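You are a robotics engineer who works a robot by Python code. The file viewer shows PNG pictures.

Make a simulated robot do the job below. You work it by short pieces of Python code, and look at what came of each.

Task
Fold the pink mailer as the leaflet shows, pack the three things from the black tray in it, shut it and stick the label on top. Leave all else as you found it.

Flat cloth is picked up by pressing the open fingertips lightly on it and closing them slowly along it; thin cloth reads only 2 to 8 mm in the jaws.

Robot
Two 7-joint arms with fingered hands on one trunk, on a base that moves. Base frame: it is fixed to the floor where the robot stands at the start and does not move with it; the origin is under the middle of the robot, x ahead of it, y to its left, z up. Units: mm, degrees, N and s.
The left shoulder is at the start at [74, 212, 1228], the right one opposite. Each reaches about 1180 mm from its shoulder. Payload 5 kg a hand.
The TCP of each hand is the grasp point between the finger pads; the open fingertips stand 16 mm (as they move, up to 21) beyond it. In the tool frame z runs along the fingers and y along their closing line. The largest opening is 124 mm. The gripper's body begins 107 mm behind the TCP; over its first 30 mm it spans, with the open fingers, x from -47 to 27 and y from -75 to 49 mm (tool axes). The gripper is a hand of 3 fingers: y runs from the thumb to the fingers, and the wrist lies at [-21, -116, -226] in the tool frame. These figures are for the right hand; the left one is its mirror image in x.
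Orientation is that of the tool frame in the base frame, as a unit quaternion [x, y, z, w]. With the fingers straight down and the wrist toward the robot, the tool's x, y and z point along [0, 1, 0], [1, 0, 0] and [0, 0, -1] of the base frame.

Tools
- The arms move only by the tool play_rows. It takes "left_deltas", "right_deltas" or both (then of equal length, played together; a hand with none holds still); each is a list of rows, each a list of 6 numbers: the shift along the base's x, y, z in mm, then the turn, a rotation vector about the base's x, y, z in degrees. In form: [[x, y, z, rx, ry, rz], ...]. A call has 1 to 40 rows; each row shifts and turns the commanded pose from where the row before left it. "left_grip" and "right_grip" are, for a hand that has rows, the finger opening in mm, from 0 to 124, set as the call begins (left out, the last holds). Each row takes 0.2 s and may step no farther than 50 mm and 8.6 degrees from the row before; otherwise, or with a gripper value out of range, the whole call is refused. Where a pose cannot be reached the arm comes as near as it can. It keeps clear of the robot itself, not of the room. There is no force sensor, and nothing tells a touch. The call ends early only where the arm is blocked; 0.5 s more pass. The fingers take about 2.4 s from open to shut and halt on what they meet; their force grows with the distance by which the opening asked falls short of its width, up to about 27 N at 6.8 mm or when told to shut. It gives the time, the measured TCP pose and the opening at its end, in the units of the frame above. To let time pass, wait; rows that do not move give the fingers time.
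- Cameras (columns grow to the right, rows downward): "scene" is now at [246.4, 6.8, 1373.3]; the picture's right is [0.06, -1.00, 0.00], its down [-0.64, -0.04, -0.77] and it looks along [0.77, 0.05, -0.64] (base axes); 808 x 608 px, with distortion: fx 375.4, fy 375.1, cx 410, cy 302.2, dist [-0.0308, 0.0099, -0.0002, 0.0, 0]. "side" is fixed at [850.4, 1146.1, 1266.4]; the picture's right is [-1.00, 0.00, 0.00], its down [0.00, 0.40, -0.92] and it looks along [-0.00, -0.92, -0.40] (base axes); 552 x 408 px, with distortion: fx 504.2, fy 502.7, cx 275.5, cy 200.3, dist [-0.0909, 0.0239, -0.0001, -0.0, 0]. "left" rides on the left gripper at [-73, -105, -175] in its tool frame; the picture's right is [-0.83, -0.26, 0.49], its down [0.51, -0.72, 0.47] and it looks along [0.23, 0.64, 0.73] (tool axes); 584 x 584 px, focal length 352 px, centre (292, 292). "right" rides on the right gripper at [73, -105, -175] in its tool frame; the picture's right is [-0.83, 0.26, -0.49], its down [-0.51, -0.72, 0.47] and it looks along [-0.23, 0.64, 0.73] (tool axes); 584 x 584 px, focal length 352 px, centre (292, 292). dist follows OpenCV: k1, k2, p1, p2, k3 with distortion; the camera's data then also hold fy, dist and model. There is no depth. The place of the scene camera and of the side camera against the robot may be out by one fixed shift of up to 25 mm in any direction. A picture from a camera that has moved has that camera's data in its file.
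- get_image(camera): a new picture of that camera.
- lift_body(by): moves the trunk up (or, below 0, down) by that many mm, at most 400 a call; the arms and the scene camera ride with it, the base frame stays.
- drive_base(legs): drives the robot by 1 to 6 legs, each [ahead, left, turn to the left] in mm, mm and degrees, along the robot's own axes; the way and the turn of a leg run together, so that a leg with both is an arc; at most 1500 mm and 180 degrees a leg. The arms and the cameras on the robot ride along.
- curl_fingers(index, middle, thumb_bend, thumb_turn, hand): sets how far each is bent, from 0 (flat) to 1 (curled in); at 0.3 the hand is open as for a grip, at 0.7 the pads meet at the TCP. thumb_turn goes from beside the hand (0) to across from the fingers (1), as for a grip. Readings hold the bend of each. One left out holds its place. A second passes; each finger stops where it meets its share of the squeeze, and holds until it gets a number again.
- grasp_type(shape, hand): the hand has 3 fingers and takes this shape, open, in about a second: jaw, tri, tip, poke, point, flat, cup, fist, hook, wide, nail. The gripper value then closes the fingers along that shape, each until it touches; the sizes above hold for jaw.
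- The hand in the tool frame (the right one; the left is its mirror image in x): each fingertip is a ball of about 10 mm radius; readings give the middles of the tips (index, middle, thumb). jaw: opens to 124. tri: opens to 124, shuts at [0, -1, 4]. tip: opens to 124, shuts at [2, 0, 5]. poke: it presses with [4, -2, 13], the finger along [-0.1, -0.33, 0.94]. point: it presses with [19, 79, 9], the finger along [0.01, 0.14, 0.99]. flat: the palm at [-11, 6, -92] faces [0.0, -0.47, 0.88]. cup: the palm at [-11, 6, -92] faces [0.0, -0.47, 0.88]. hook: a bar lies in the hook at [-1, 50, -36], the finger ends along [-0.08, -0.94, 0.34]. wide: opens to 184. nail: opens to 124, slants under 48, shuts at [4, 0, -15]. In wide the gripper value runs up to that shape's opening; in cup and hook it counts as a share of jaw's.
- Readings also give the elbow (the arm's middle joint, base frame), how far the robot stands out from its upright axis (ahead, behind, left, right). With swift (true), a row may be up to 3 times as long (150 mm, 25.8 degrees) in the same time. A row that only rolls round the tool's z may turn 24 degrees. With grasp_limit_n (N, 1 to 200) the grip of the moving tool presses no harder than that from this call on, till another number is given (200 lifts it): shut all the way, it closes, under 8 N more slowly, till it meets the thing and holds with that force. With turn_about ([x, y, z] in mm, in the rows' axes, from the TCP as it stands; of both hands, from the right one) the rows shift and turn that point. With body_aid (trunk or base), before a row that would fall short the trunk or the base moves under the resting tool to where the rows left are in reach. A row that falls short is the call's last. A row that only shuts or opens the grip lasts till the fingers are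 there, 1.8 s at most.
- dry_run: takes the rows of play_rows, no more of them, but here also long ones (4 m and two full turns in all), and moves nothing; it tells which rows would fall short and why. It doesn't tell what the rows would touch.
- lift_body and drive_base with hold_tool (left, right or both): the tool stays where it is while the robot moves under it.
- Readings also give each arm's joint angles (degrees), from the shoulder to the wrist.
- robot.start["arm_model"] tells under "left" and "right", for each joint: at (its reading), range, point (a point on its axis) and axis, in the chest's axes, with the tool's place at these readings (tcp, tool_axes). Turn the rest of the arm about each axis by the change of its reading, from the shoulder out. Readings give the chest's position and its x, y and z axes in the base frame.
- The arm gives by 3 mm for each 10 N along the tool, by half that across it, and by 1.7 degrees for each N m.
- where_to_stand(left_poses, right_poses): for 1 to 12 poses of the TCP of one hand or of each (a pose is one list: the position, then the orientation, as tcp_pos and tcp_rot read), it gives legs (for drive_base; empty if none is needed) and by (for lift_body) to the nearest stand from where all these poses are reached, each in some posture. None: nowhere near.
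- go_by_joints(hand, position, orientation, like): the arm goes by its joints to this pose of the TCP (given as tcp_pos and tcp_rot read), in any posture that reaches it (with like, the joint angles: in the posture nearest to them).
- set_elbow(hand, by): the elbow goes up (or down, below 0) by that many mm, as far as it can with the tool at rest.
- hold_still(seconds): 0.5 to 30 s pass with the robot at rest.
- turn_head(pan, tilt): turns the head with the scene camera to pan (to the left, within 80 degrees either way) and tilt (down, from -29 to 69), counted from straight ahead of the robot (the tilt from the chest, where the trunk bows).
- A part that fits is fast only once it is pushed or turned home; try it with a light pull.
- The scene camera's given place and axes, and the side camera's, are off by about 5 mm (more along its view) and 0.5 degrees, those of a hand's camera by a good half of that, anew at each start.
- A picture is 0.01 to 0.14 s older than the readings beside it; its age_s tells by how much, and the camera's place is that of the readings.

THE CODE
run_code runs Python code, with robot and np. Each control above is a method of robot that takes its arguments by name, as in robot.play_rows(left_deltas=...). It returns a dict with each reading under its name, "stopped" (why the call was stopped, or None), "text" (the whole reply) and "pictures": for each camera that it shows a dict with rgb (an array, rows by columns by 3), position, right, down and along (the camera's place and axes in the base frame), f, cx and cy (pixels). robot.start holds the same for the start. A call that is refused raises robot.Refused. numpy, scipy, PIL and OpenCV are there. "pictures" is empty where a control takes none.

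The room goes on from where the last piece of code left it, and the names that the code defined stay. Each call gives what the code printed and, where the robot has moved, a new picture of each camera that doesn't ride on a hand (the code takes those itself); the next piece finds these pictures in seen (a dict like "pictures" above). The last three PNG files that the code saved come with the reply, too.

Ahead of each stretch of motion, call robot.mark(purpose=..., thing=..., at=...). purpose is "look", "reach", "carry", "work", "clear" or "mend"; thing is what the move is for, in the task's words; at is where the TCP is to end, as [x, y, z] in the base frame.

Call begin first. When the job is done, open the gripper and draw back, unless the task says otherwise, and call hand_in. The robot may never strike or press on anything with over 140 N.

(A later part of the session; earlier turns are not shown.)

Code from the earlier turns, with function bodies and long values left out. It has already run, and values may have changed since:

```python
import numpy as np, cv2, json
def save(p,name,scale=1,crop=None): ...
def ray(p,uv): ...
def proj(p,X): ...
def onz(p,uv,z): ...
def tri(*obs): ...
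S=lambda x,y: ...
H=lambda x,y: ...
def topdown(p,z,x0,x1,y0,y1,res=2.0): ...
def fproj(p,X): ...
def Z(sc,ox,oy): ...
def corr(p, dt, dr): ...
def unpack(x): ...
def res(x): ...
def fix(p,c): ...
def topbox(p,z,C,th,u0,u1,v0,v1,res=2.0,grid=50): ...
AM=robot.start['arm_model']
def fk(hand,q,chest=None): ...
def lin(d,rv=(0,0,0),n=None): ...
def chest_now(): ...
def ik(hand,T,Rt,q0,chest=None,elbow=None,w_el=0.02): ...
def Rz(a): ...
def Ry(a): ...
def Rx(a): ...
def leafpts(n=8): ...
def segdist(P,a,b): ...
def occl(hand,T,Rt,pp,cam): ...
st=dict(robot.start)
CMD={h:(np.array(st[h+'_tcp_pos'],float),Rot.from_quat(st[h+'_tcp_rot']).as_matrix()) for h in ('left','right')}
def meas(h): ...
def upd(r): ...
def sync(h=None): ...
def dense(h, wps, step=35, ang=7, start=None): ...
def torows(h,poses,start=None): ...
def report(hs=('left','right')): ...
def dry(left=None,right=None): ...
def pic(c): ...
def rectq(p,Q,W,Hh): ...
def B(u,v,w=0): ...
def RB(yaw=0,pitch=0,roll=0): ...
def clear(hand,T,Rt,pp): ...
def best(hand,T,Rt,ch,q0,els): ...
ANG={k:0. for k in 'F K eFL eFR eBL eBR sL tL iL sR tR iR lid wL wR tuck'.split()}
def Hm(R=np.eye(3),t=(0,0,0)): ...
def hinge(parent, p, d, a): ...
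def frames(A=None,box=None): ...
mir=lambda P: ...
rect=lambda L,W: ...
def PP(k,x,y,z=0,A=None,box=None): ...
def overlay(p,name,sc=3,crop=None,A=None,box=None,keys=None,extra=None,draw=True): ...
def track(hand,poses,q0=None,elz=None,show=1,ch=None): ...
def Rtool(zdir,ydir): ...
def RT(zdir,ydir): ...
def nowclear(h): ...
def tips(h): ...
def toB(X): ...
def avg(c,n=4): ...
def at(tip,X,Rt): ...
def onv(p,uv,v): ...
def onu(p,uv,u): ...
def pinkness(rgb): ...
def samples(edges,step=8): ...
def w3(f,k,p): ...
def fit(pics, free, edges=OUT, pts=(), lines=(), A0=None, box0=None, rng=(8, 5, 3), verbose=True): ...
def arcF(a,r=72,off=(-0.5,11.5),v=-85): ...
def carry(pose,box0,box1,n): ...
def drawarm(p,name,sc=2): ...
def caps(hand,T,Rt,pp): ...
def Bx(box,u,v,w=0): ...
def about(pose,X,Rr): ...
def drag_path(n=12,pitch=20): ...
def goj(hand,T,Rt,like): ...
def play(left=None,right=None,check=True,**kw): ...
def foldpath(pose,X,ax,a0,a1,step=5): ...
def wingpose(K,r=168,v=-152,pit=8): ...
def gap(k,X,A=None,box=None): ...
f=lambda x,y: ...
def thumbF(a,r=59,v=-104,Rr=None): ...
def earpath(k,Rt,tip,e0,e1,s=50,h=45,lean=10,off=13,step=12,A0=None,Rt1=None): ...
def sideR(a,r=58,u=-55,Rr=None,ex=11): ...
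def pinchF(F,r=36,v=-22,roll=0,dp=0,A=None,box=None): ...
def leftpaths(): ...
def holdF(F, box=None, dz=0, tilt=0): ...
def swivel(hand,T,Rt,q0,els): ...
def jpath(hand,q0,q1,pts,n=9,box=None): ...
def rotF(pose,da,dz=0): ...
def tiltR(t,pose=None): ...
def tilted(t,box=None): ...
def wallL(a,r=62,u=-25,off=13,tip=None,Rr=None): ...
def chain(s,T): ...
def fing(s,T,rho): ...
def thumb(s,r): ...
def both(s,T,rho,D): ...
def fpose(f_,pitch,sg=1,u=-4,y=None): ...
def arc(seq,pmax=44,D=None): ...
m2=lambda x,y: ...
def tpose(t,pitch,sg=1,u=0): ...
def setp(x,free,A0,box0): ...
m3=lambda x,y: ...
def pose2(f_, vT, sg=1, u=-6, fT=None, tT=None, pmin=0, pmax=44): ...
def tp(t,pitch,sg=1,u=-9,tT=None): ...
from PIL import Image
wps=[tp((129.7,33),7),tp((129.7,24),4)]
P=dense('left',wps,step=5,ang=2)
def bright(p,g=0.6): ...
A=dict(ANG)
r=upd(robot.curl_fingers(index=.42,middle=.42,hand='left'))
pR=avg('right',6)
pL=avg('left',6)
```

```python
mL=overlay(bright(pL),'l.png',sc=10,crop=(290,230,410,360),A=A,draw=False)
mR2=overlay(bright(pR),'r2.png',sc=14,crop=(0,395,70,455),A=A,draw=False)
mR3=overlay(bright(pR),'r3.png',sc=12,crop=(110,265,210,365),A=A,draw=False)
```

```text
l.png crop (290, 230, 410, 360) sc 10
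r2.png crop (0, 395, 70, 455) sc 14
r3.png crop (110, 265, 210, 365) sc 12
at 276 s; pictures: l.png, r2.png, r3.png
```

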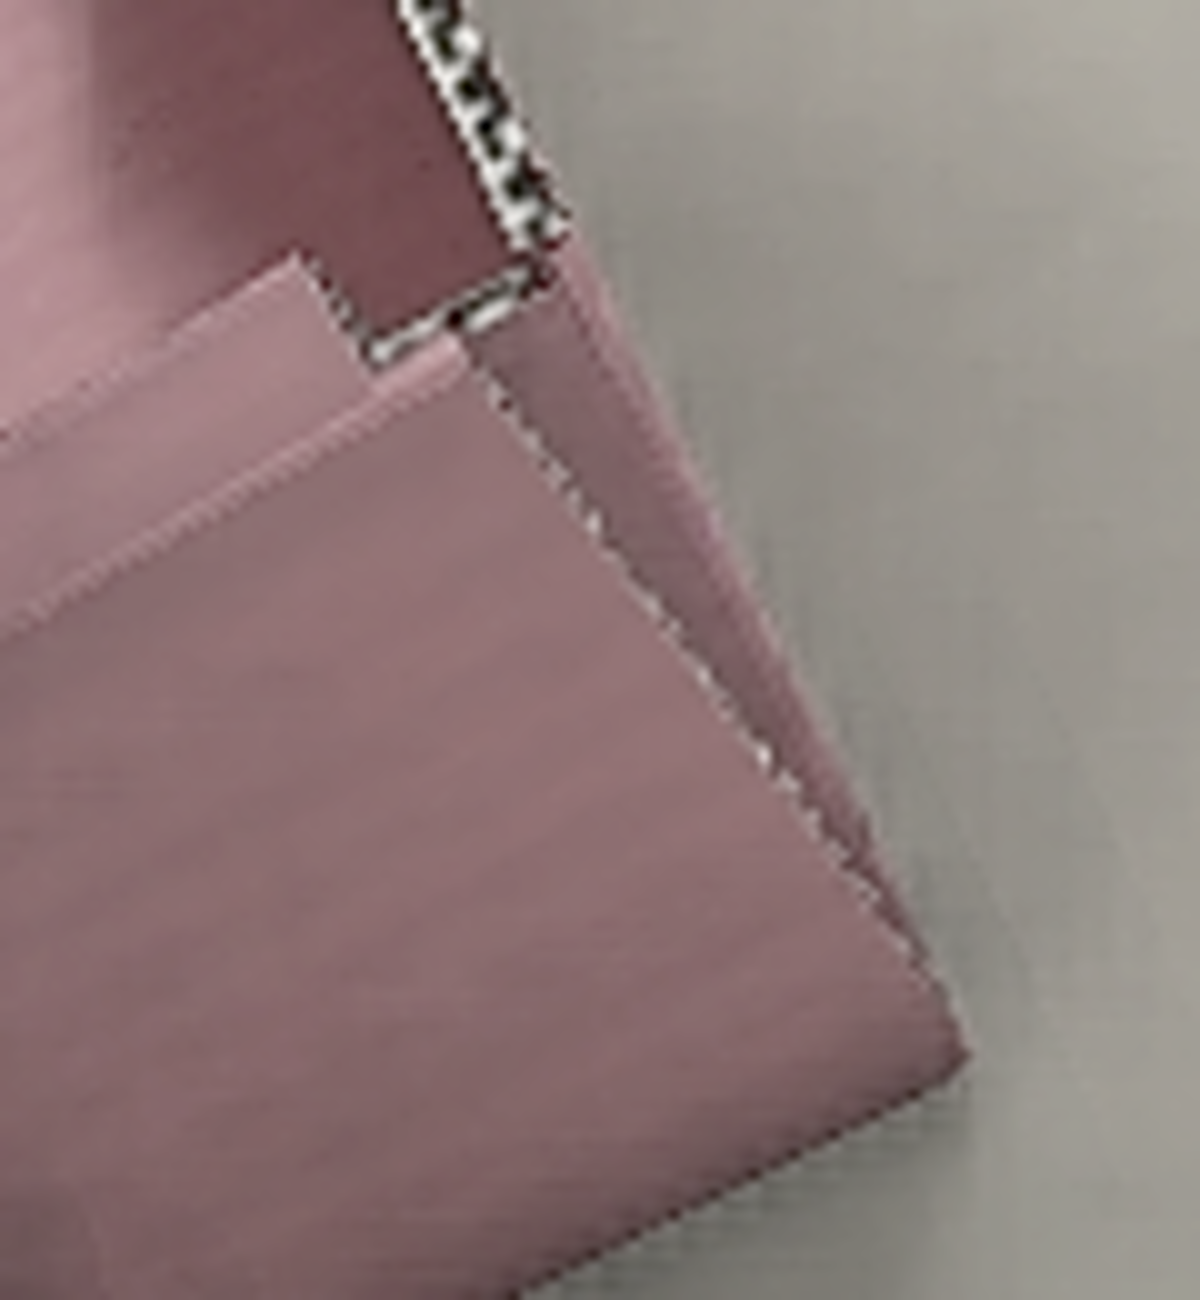

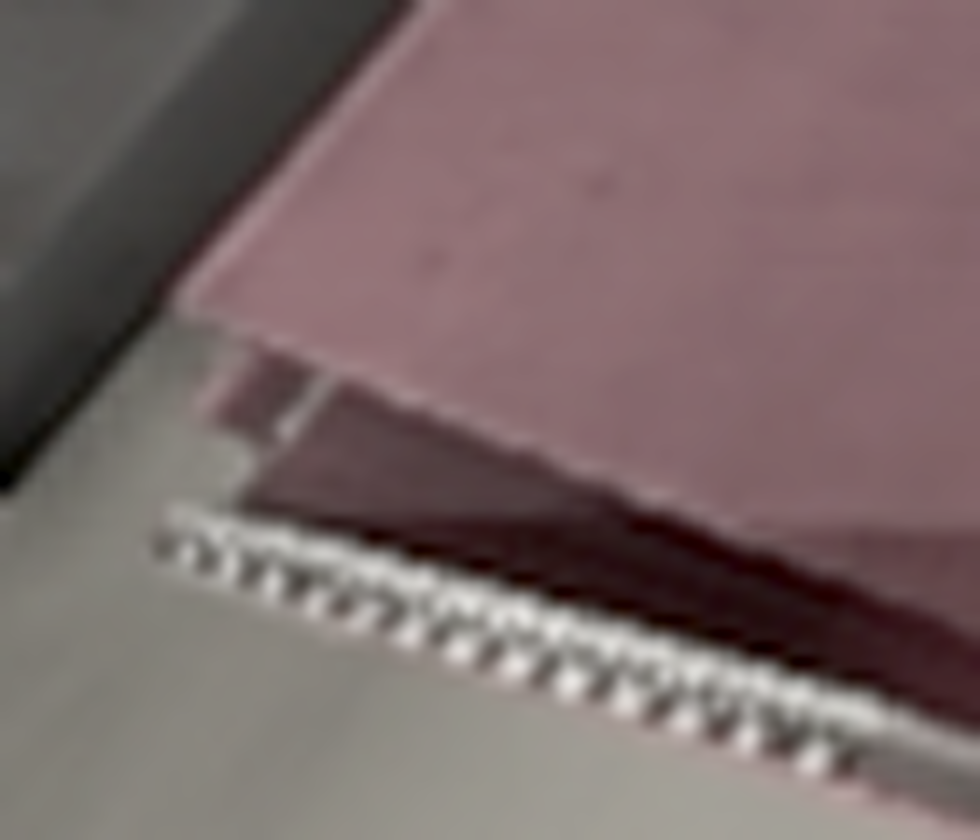

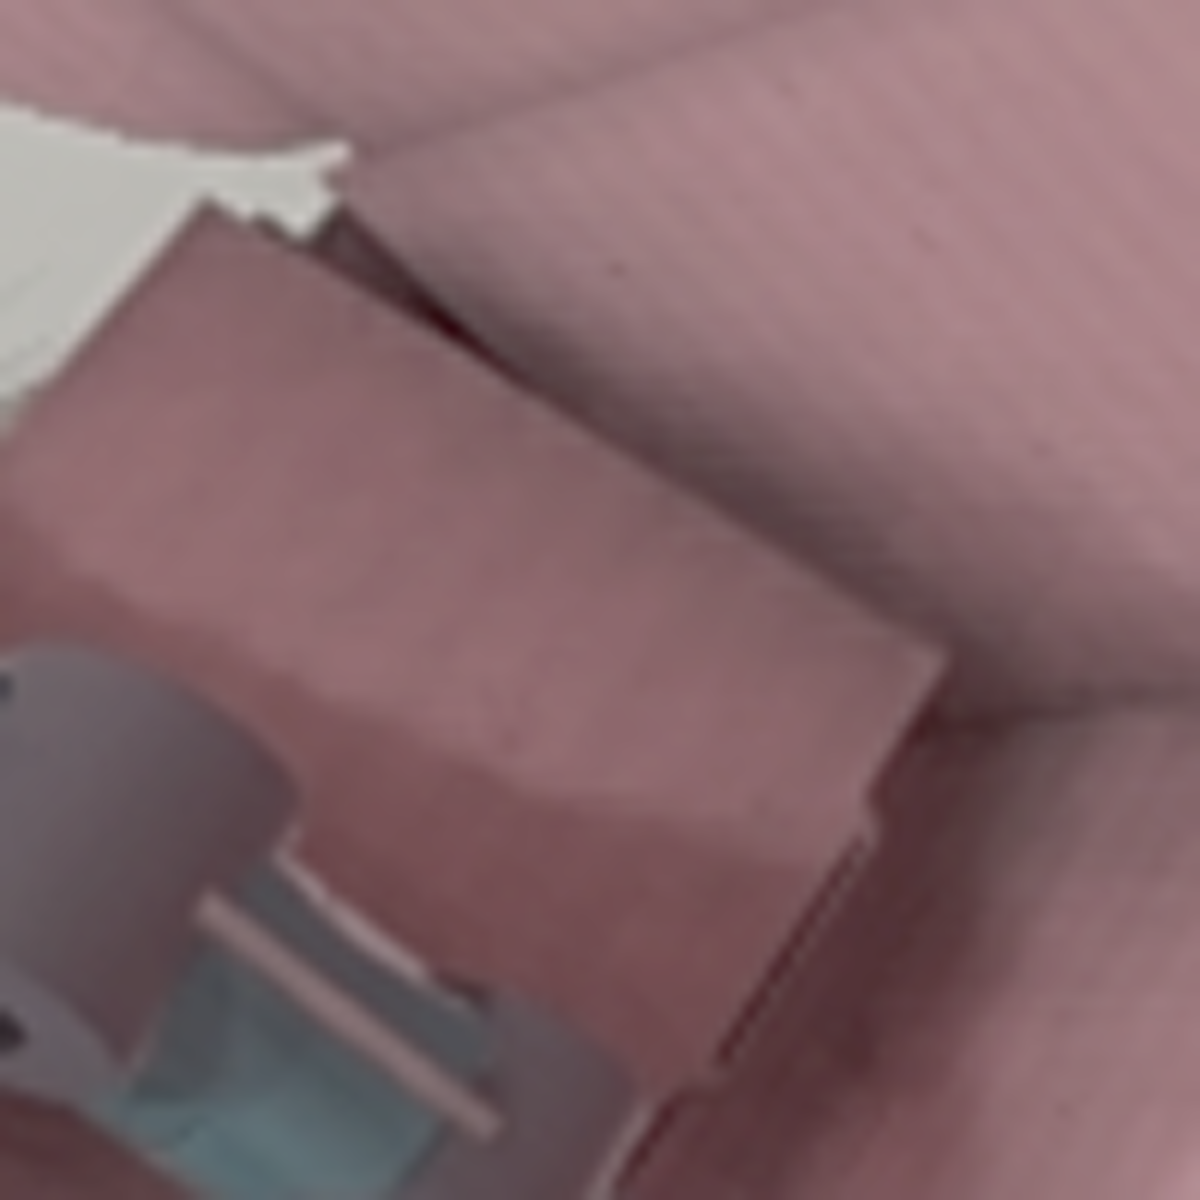

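```python
A=dict(ANG); A.update(tL=70,iL=90,eFR=70,eBR=70,sL=88)
print(toB(PP('sL',76,77.5,A=A)),toB(PP('iL',0,73,A=A)))
pts=[(pL,'tL',(6.5,73),mL(300,258)),(pL,'tL',(0,73),mL(378,380)),(pL,'sL',(76,77.5),mL(455,335)),(pL,'sL',(0,77.5),mL(955,1030)),
(pR,'iL',(0,73),mR2(178,312)),(pR,'sL',(76,77.5),mR2(208,422)),(pR,'iL',(0,-73),mR3(208,200)),(pR,'iL',(73,-71.5),mR3(948,655)),(pR,'iL',(76,-53),mR3(878,830)),(pR,'iL',(76,-27),mR3(720,1078))]
A1,b1=fit([],['x','y','th','sL','tL','iL'],pts=pts,A0=A)
for k,x,y in (('sL',76,0),('iL',0,0),('iL',73,0),('iL',76,0)): print(k,x,(PP(k,x,y,0,A1,b1)-b1['C'])@Rz(b1['th']))
print((tips('left')-b1['C'])@Rz(b1['th']))
```

```text
[-77.5 121.2  76. ] [-73.  115.1  78.4]
pose [966.2 -83.3 823. ] -7.52 {'sL': 86.0, 'tL': 54.3, 'iL': 99.5} rms 0.24 []
sL 76 [ -0.  123.8  75.8]
iL 0 [ -0.  118.8  80. ]
iL 73 [-0.  82.1 16.9]
iL 76 [ 0.  80.6 14.3]
[[-24.   76.1  17.3]
 [  3.6  70.1  22.4]
 [-11.6 133.3  22.3]]
at 276 s; pictures: none, as the robot has not moved
```

```python
mRs=lambda x,y:(0+(x+.5)/5-.5,260+(y+.5)/5-.5)
mLs=lambda x,y:(100+(x+.5)/4-.5,130+(y+.5)/4-.5)
pts=[(pL,'tL',(6.5,73),mLs(874,485)),(pL,'tL',(0,73),mLs(902,532)),(pL,'sL',(76,77.5),mLs(936,519)),(pL,'sL',(0,77.5),mLs(1137,806)),
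(pR,'iL',(0,73),mRs(68,783)),(pR,'sL',(76,77.5),mRs(73,822)),(pR,'iL',(0,-73),mRs(644,108)),(pR,'iL',(73,-71.5),mRs(916,328)),(pR,'iL',(76,-53),mRs(888,398))]
A2,b2=fit([],['x','y','th','sL','tL','iL'],pts=pts,A0=A1,box0=b1)
for k,x,y in (('sL',76,0),('iL',0,0),('iL',73,0),('iL',76,0)): print(k,x,(PP(k,x,y,0,A2,b2)-b2['C'])@Rz(b2['th']))
tq=np.array([B(-24.4,97,17.4),B(1.8,91.5,18.8),B(-7.8,130.9,24)])
print((tq-b2['C'])@Rz(b2['th']))
pS=avg('scene',4)
A3=dict(A1); A3.update(eFR=70,eBR=70,F=88)
A3,b3=fit([pS,pR],['x','y','th','F','K','lid','eFR','eBR','sR'],A0=A3,box0=b1,edges={'F':[(1,2)],'eFR':[(2,3),(3,4),(4,5)],'eBR':[(4,5)],'tuck':[(0,1),(3,4),(6,7)],'wL':[(3,4),(4,5),(5,6)],'wR':[(3,4),(4,5),(5,6)]})
overlay(pS,'s.png',sc=5,crop=(370,30,630,260),A=A3,box=b3)
overlay(pR,'r.png',sc=2,crop=(0,0,584,584),A=A3,box=b3)
overlay(pL,'l.png',sc=3,crop=(100,50,450,450),A=A3,box=b3)
```

```text
pose [965.3 -86.  823. ] -7.74 {'sL': 86.4, 'tL': 53.7, 'iL': 120.5} rms 0.34 []
sL 76 [ -0.  123.2  75.9]
iL 0 [ -0.  118.3  80. ]
iL 73 [ -0.  106.3   8. ]
iL 76 [  0.  105.8   5.1]
[[-24.3  99.5  17.4]
 [  2.2  95.6  18.8]
 [ -9.7 134.3  24. ]]
pose [960.9 -78.8 823. ] -5.39 {'F': 177.8, 'K': 77.0, 'lid': 17.0, 'eFR': 67.8, 'eBR': 78.1, 'sR': 14.9} rms 0.38 [70, 16]
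s.png crop (370, 30, 630, 260) sc 5
r.png crop (0, 0, 584, 584) sc 2
l.png crop (100, 50, 450, 450) sc 3
at 276 s; pictures: s.png, r.png, l.png
```

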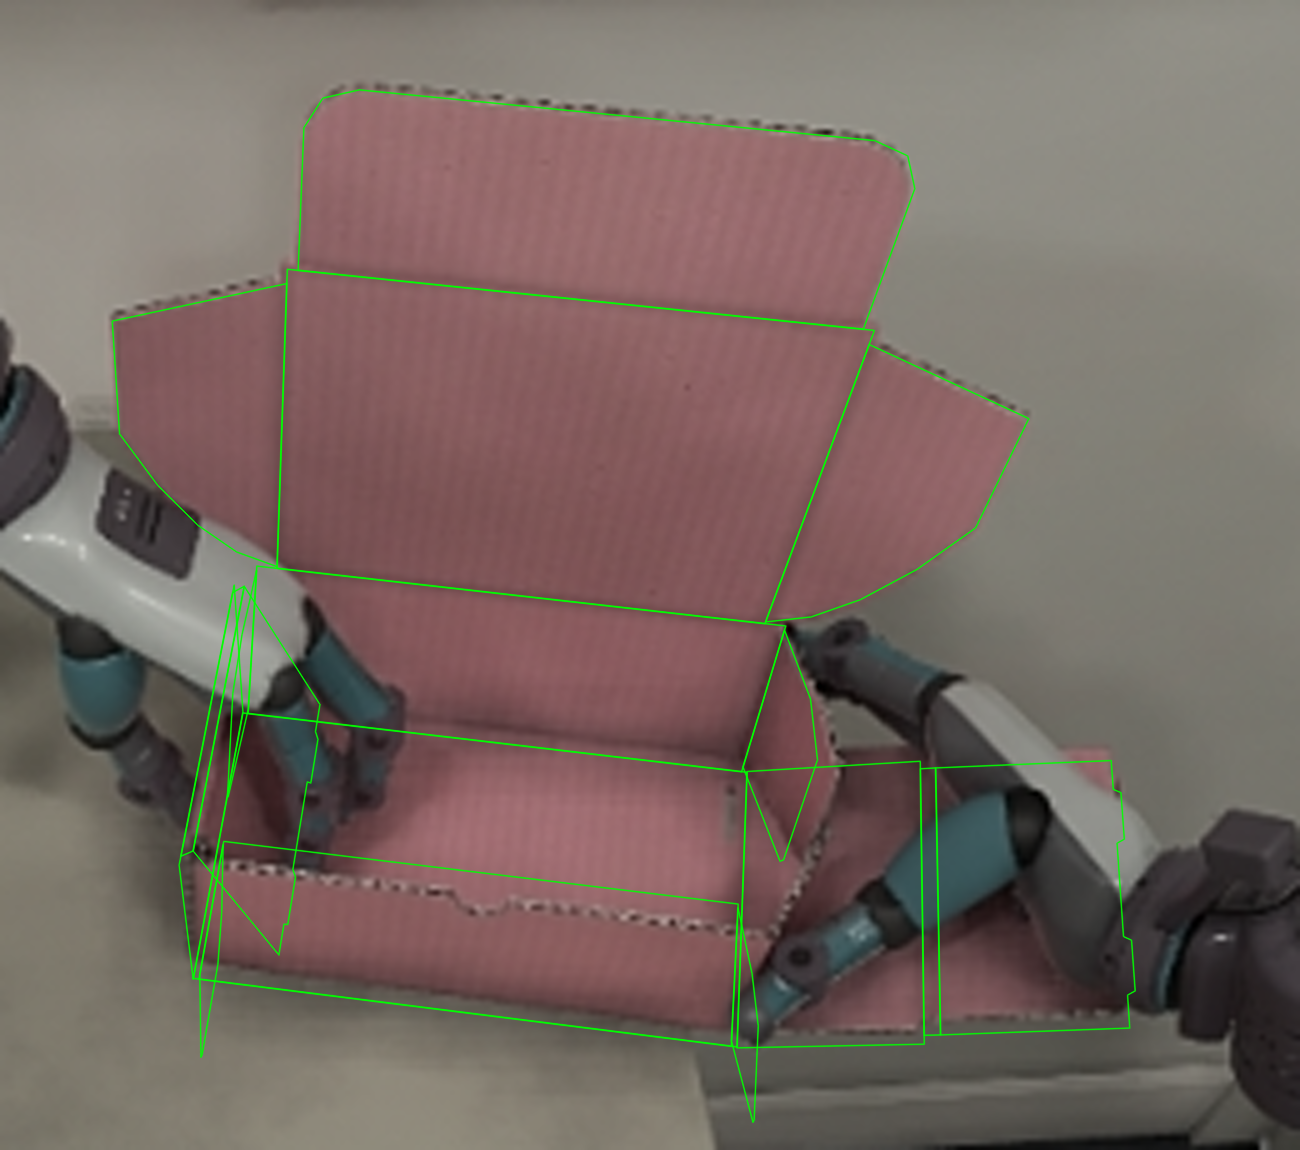

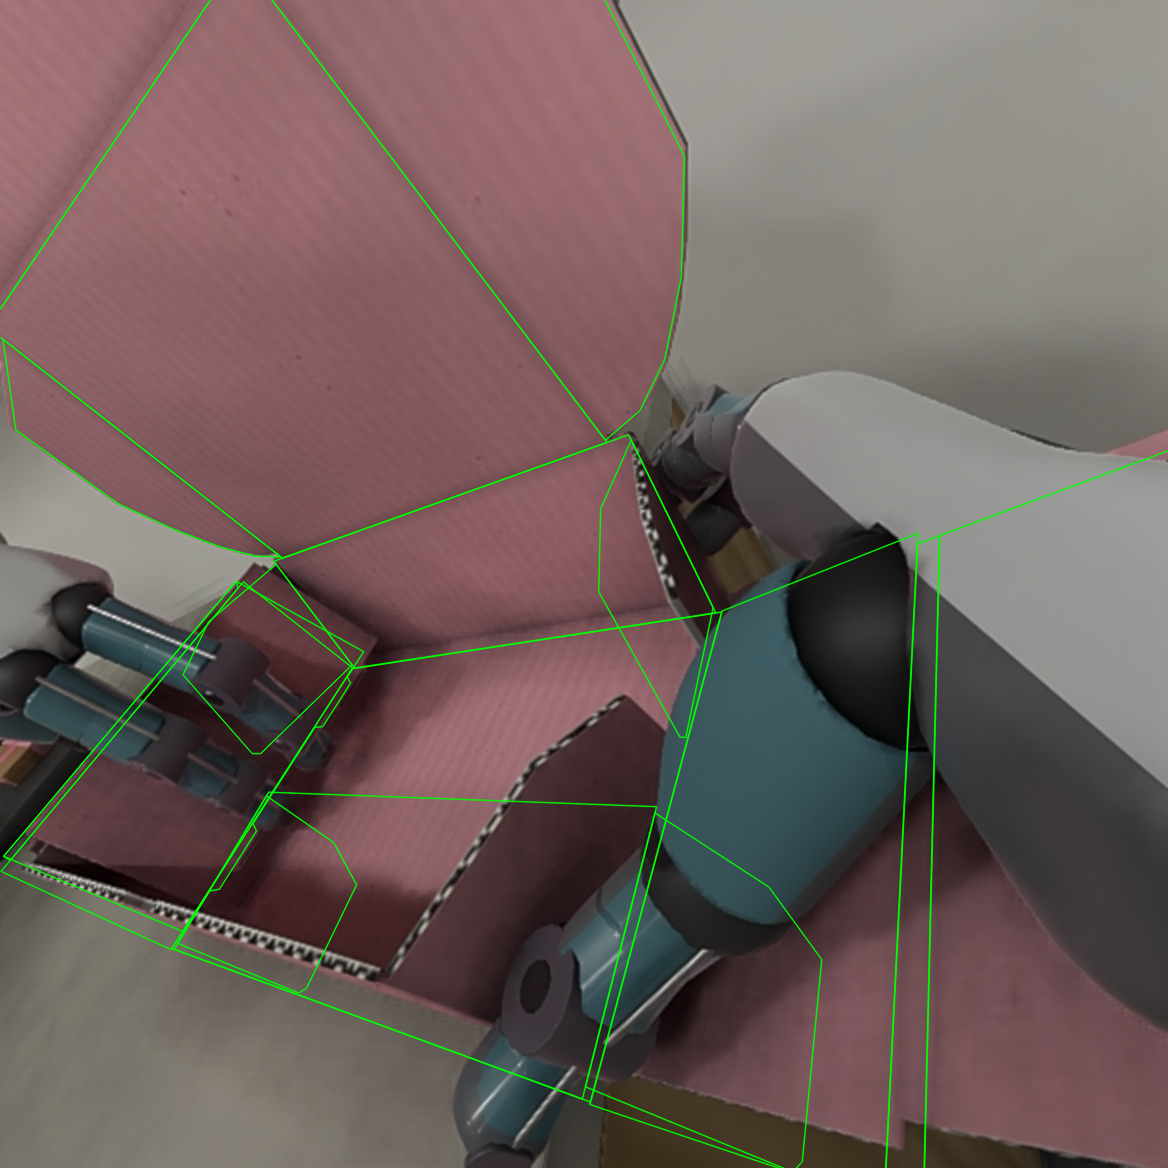

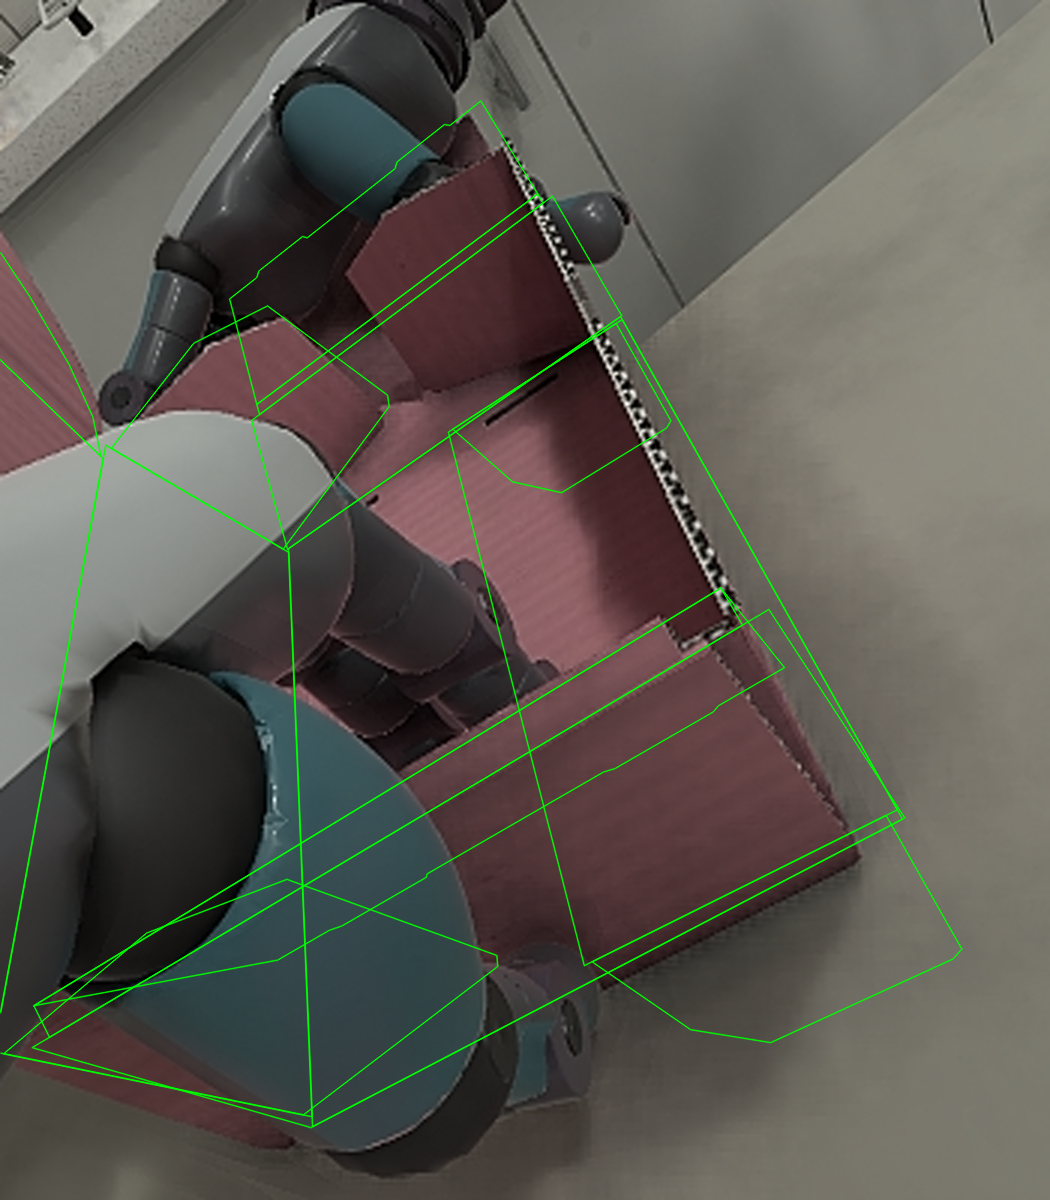

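```python
print(AM['left']['range'])
robot.mark(purpose='work',thing='left inner wall of the mailer',at=[float(x) for x in tp((129.7,24),3)[0]])
P=dense('left',[tp((129.7,31),15)],step=5,ang=4)
r=play(left=P,grasp_limit_n=200); print(toB(tips('left')))
r=upd(robot.curl_fingers(index=.8,middle=.8,hand='left')); print(st['left_bend'],st['left_grip_width']); print(toB(tips('left')))
pR0=avg('right',4); pL0=avg('left',4)
P=dense('left',[tp((129.7,24),3)],step=2,ang=2)
r=play(left=P); print(st['left_bend'],st['left_grip_width']); print(toB(tips('left')))
pR=avg('right',6); pL=avg('left',6)
mR0=overlay(bright(pR0),'r0.png',sc=5,crop=(0,260,260,500),draw=False)
mR=overlay(bright(pR),'r.png',sc=5,crop=(0,260,260,500),draw=False)
mL=overlay(bright(pL),'l.png',sc=4,crop=(100,130,420,450),draw=False)
```

```text
[[-66.0, 170.0], [-23.0, 147.0], [-147.0, 147.0], [2.0, 144.0], [-164.0, 164.0], [-115.0, 115.0], [-172.0, 172.0]]
left tcp [966.3  41.2 854.2] err [-2.6  1.5 -1.4] [ 0.2 -0.   0. ] grip 47.5 elbow [733.1, 442.3, 1308.8] q [91.2, 29.5, -123.1, 75.7, -13.8, 37.6, 77.0]
[[-23.9  73.2  36.4]
 [  0.7  73.6  38.1]
 [ -9.7 133.   28.9]]
[0.49, 0.66, 0.65, 1.0] 39.3
[[-25.3  81.2  33.6]
 [ -2.  102.3  36.2]
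 [-10.8 133.6  26. ]]
left tcp [965.   41.5 846.5] err [-3.9  2.  -0.4] [-0.1 -0.1  0.2] grip 40.4 elbow [754.2, 399.8, 1350.4] q [98.0, 23.8, -132.5, 78.0, -20.2, 31.6, 88.4]
[0.49, 0.7, 0.64, 1.0] 40.4
[[-25.4  83.4  17.8]
 [ -1.6 106.4  26.2]
 [-11.1 136.3  21.2]]
r0.png crop (0, 260, 260, 500) sc 5
r.png crop (0, 260, 260, 500) sc 5
l.png crop (100, 130, 420, 450) sc 4
at 280 s; pictures: scene, side, r0.png, r.png, l.png
```

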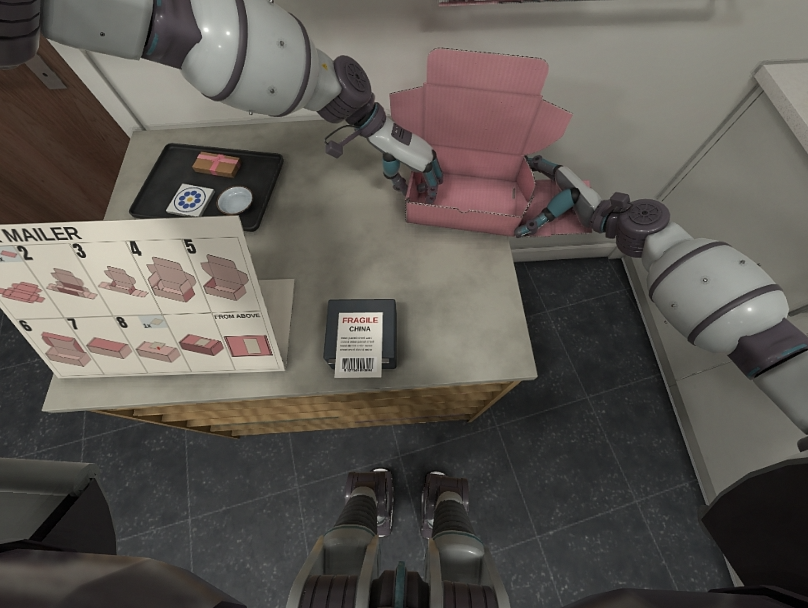

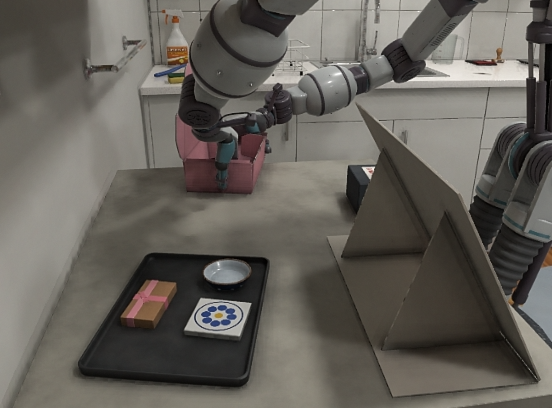

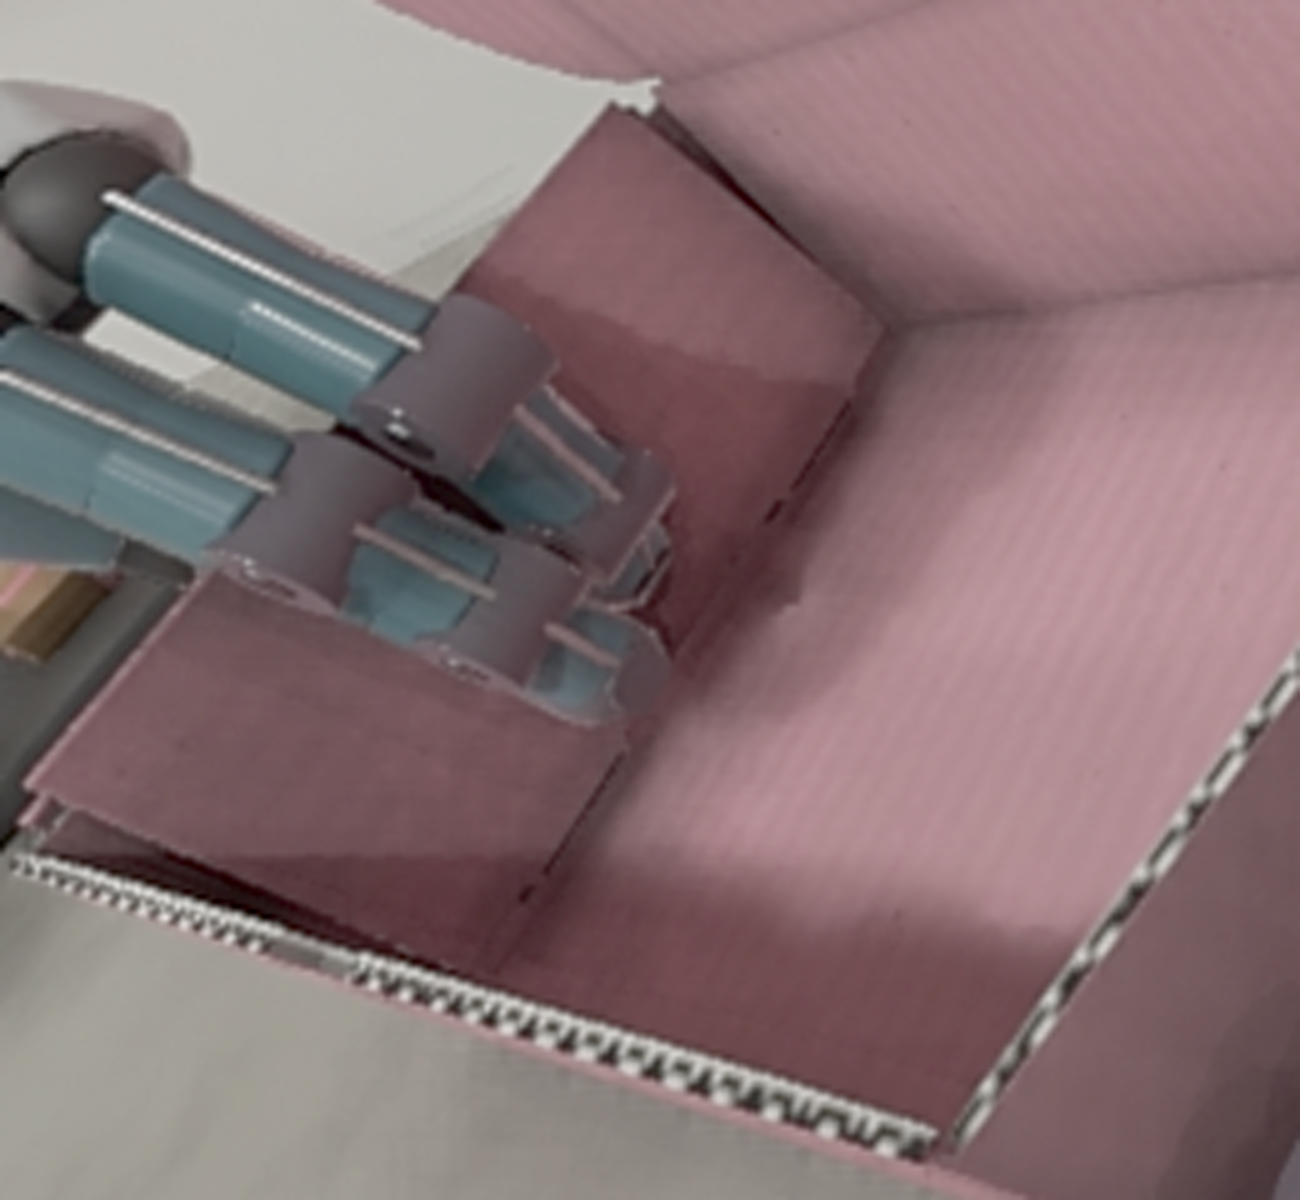

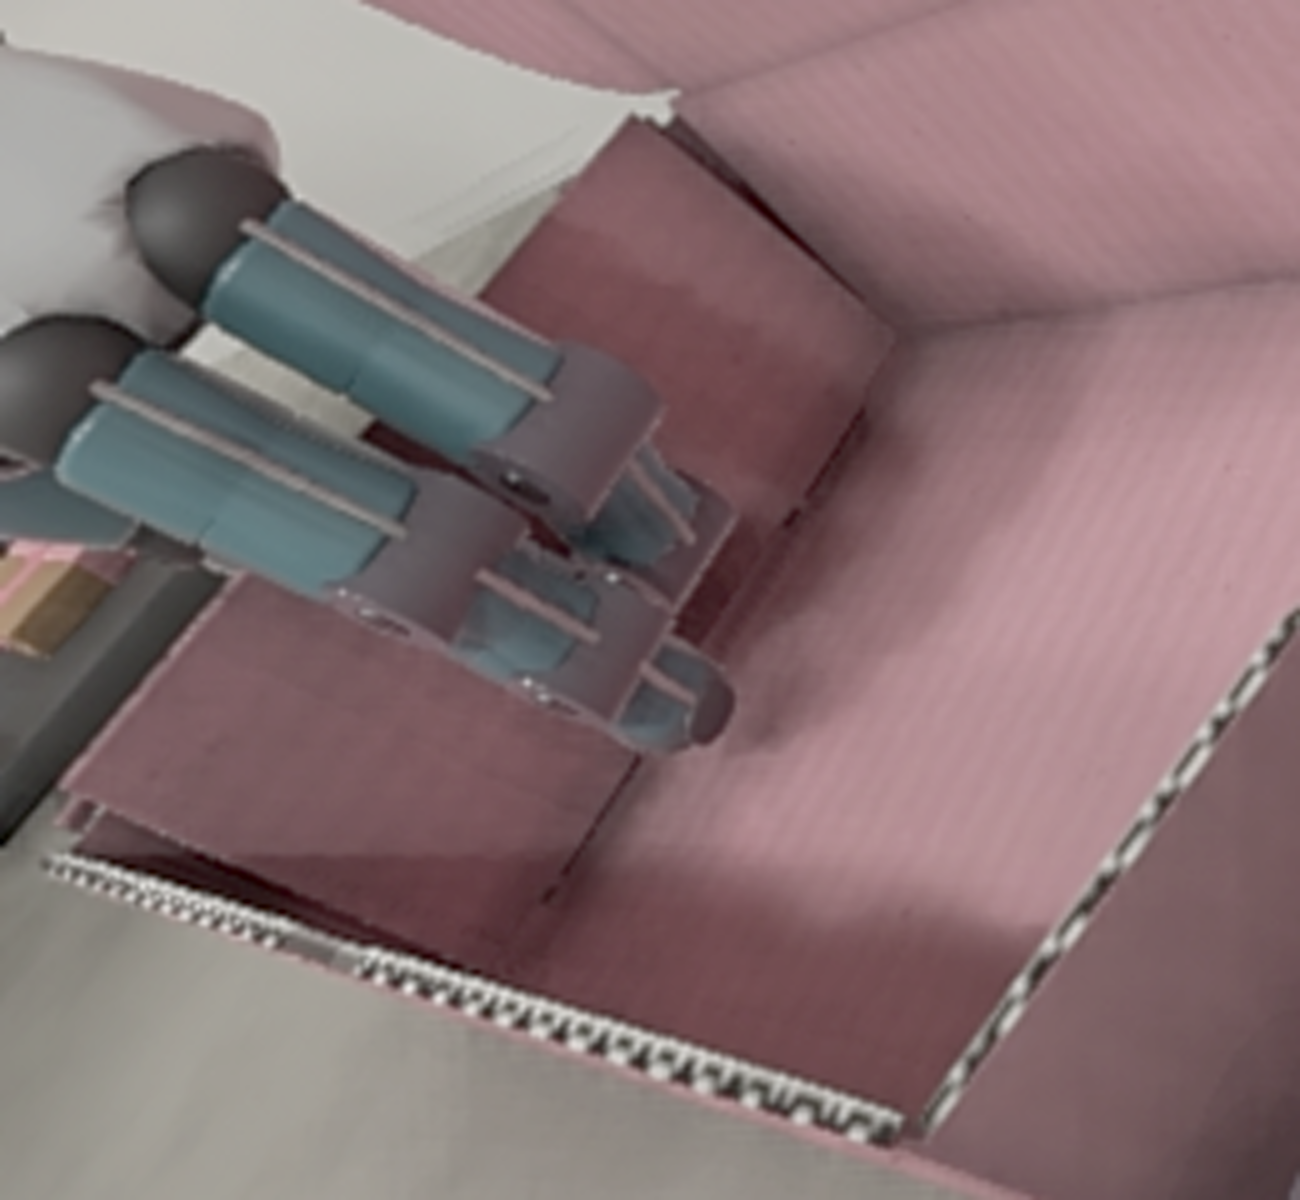

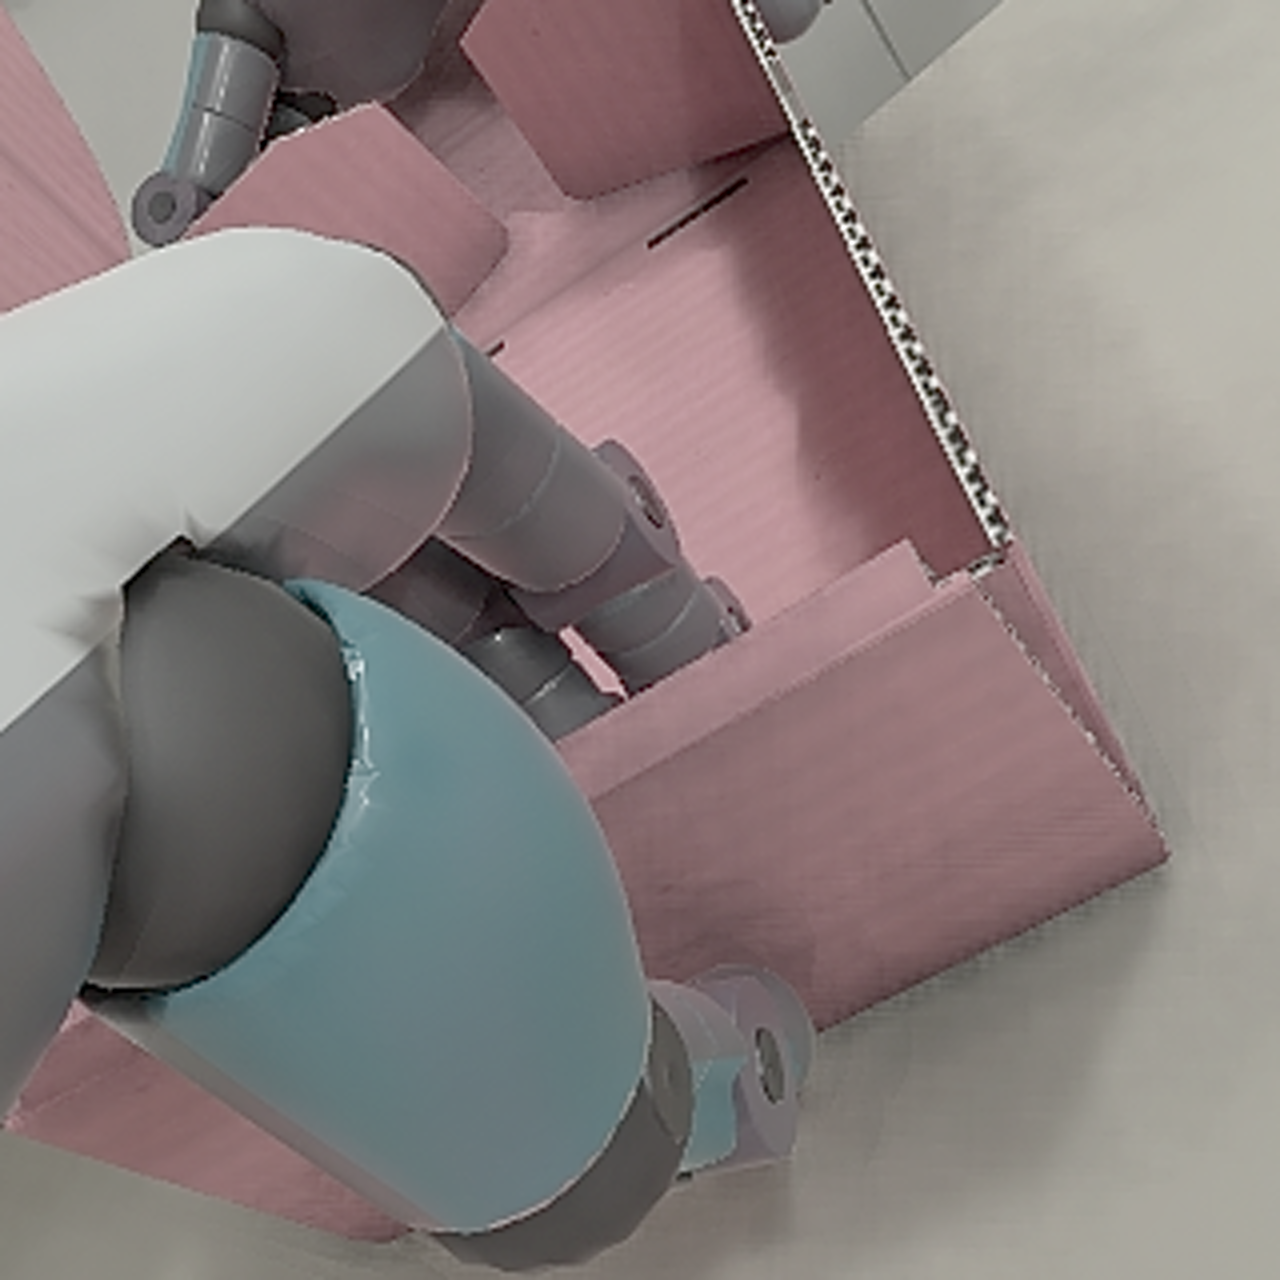

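```python
pts=[(pL,'tL',(6.5,73),mL(908,542)),(pL,'tL',(0,73),mL(936,588)),(pL,'sL',(76,77.5),mL(972,575)),(pL,'sL',(0,77.5),mL(1163,848)),
(pR,'iL',(0,73),mR(58,790)),(pR,'sL',(76,77.5),mR(58,825)),(pR,'iL',(0,-73),mR(633,116)),(pR,'iL',(73,-71.5),mR(896,336)),(pR,'iL',(76,-53),mR(868,408)),
(pL,'floor',(-55,-112),mL(747,181)),(pL,'floor',(-25,-112),mL(649,246)),(pL,'floor',(25,-112),mL(503,346))]
A2,b2=fit([],['x','y','th','sL','tL','iL'],pts=pts,A0=A2,box0=b2)
for k,x,y in (('sL',76,0),('iL',0,0),('iL',73,0),('iL',76,0)): print(k,x,(PP(k,x,y,0,A2,b2)-b2['C'])@Rz(b2['th']))
print((tips('left')-b2['C'])@Rz(b2['th']))
overlay(bright(pR),'r.png',sc=12,crop=(90,300,200,460),draw=False)
overlay(bright(pR),'r2.png',sc=5,crop=(0,260,260,500),A=A2,box=b2,keys=['iL','sL','floor','tL'],extra=[PP('floor',u,112,0,A2,b2) for u in (-55,-25,25,55)])
overlay(bright(pL),'l.png',sc=4,crop=(100,130,420,450),A=A2,box=b2,keys=['iL','sL','floor','tL'],extra=[PP('floor',u,-112,0,A2,b2) for u in (-55,-25,25,55)])
```

```text
pose [969. -75. 823.] -6.01 {'sL': 90.1, 'tL': 62.5, 'iL': 108.9} rms 0.45 []
sL 76 [ -0.  118.4  76. ]
iL 0 [ -0.  112.6  79. ]
iL 73 [ -0.  101.9   6.8]
iL 76 [ -0.  101.4   3.8]
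[[-24.4  75.2  17.8]
 [ -1.2  98.9  26.2]
 [-11.6 128.4  21.2]]
r.png crop (90, 300, 200, 460) sc 12
r2.png crop (0, 260, 260, 500) sc 5
l.png crop (100, 130, 420, 450) sc 4
at 280 s; pictures: r.png, r2.png, l.png
```

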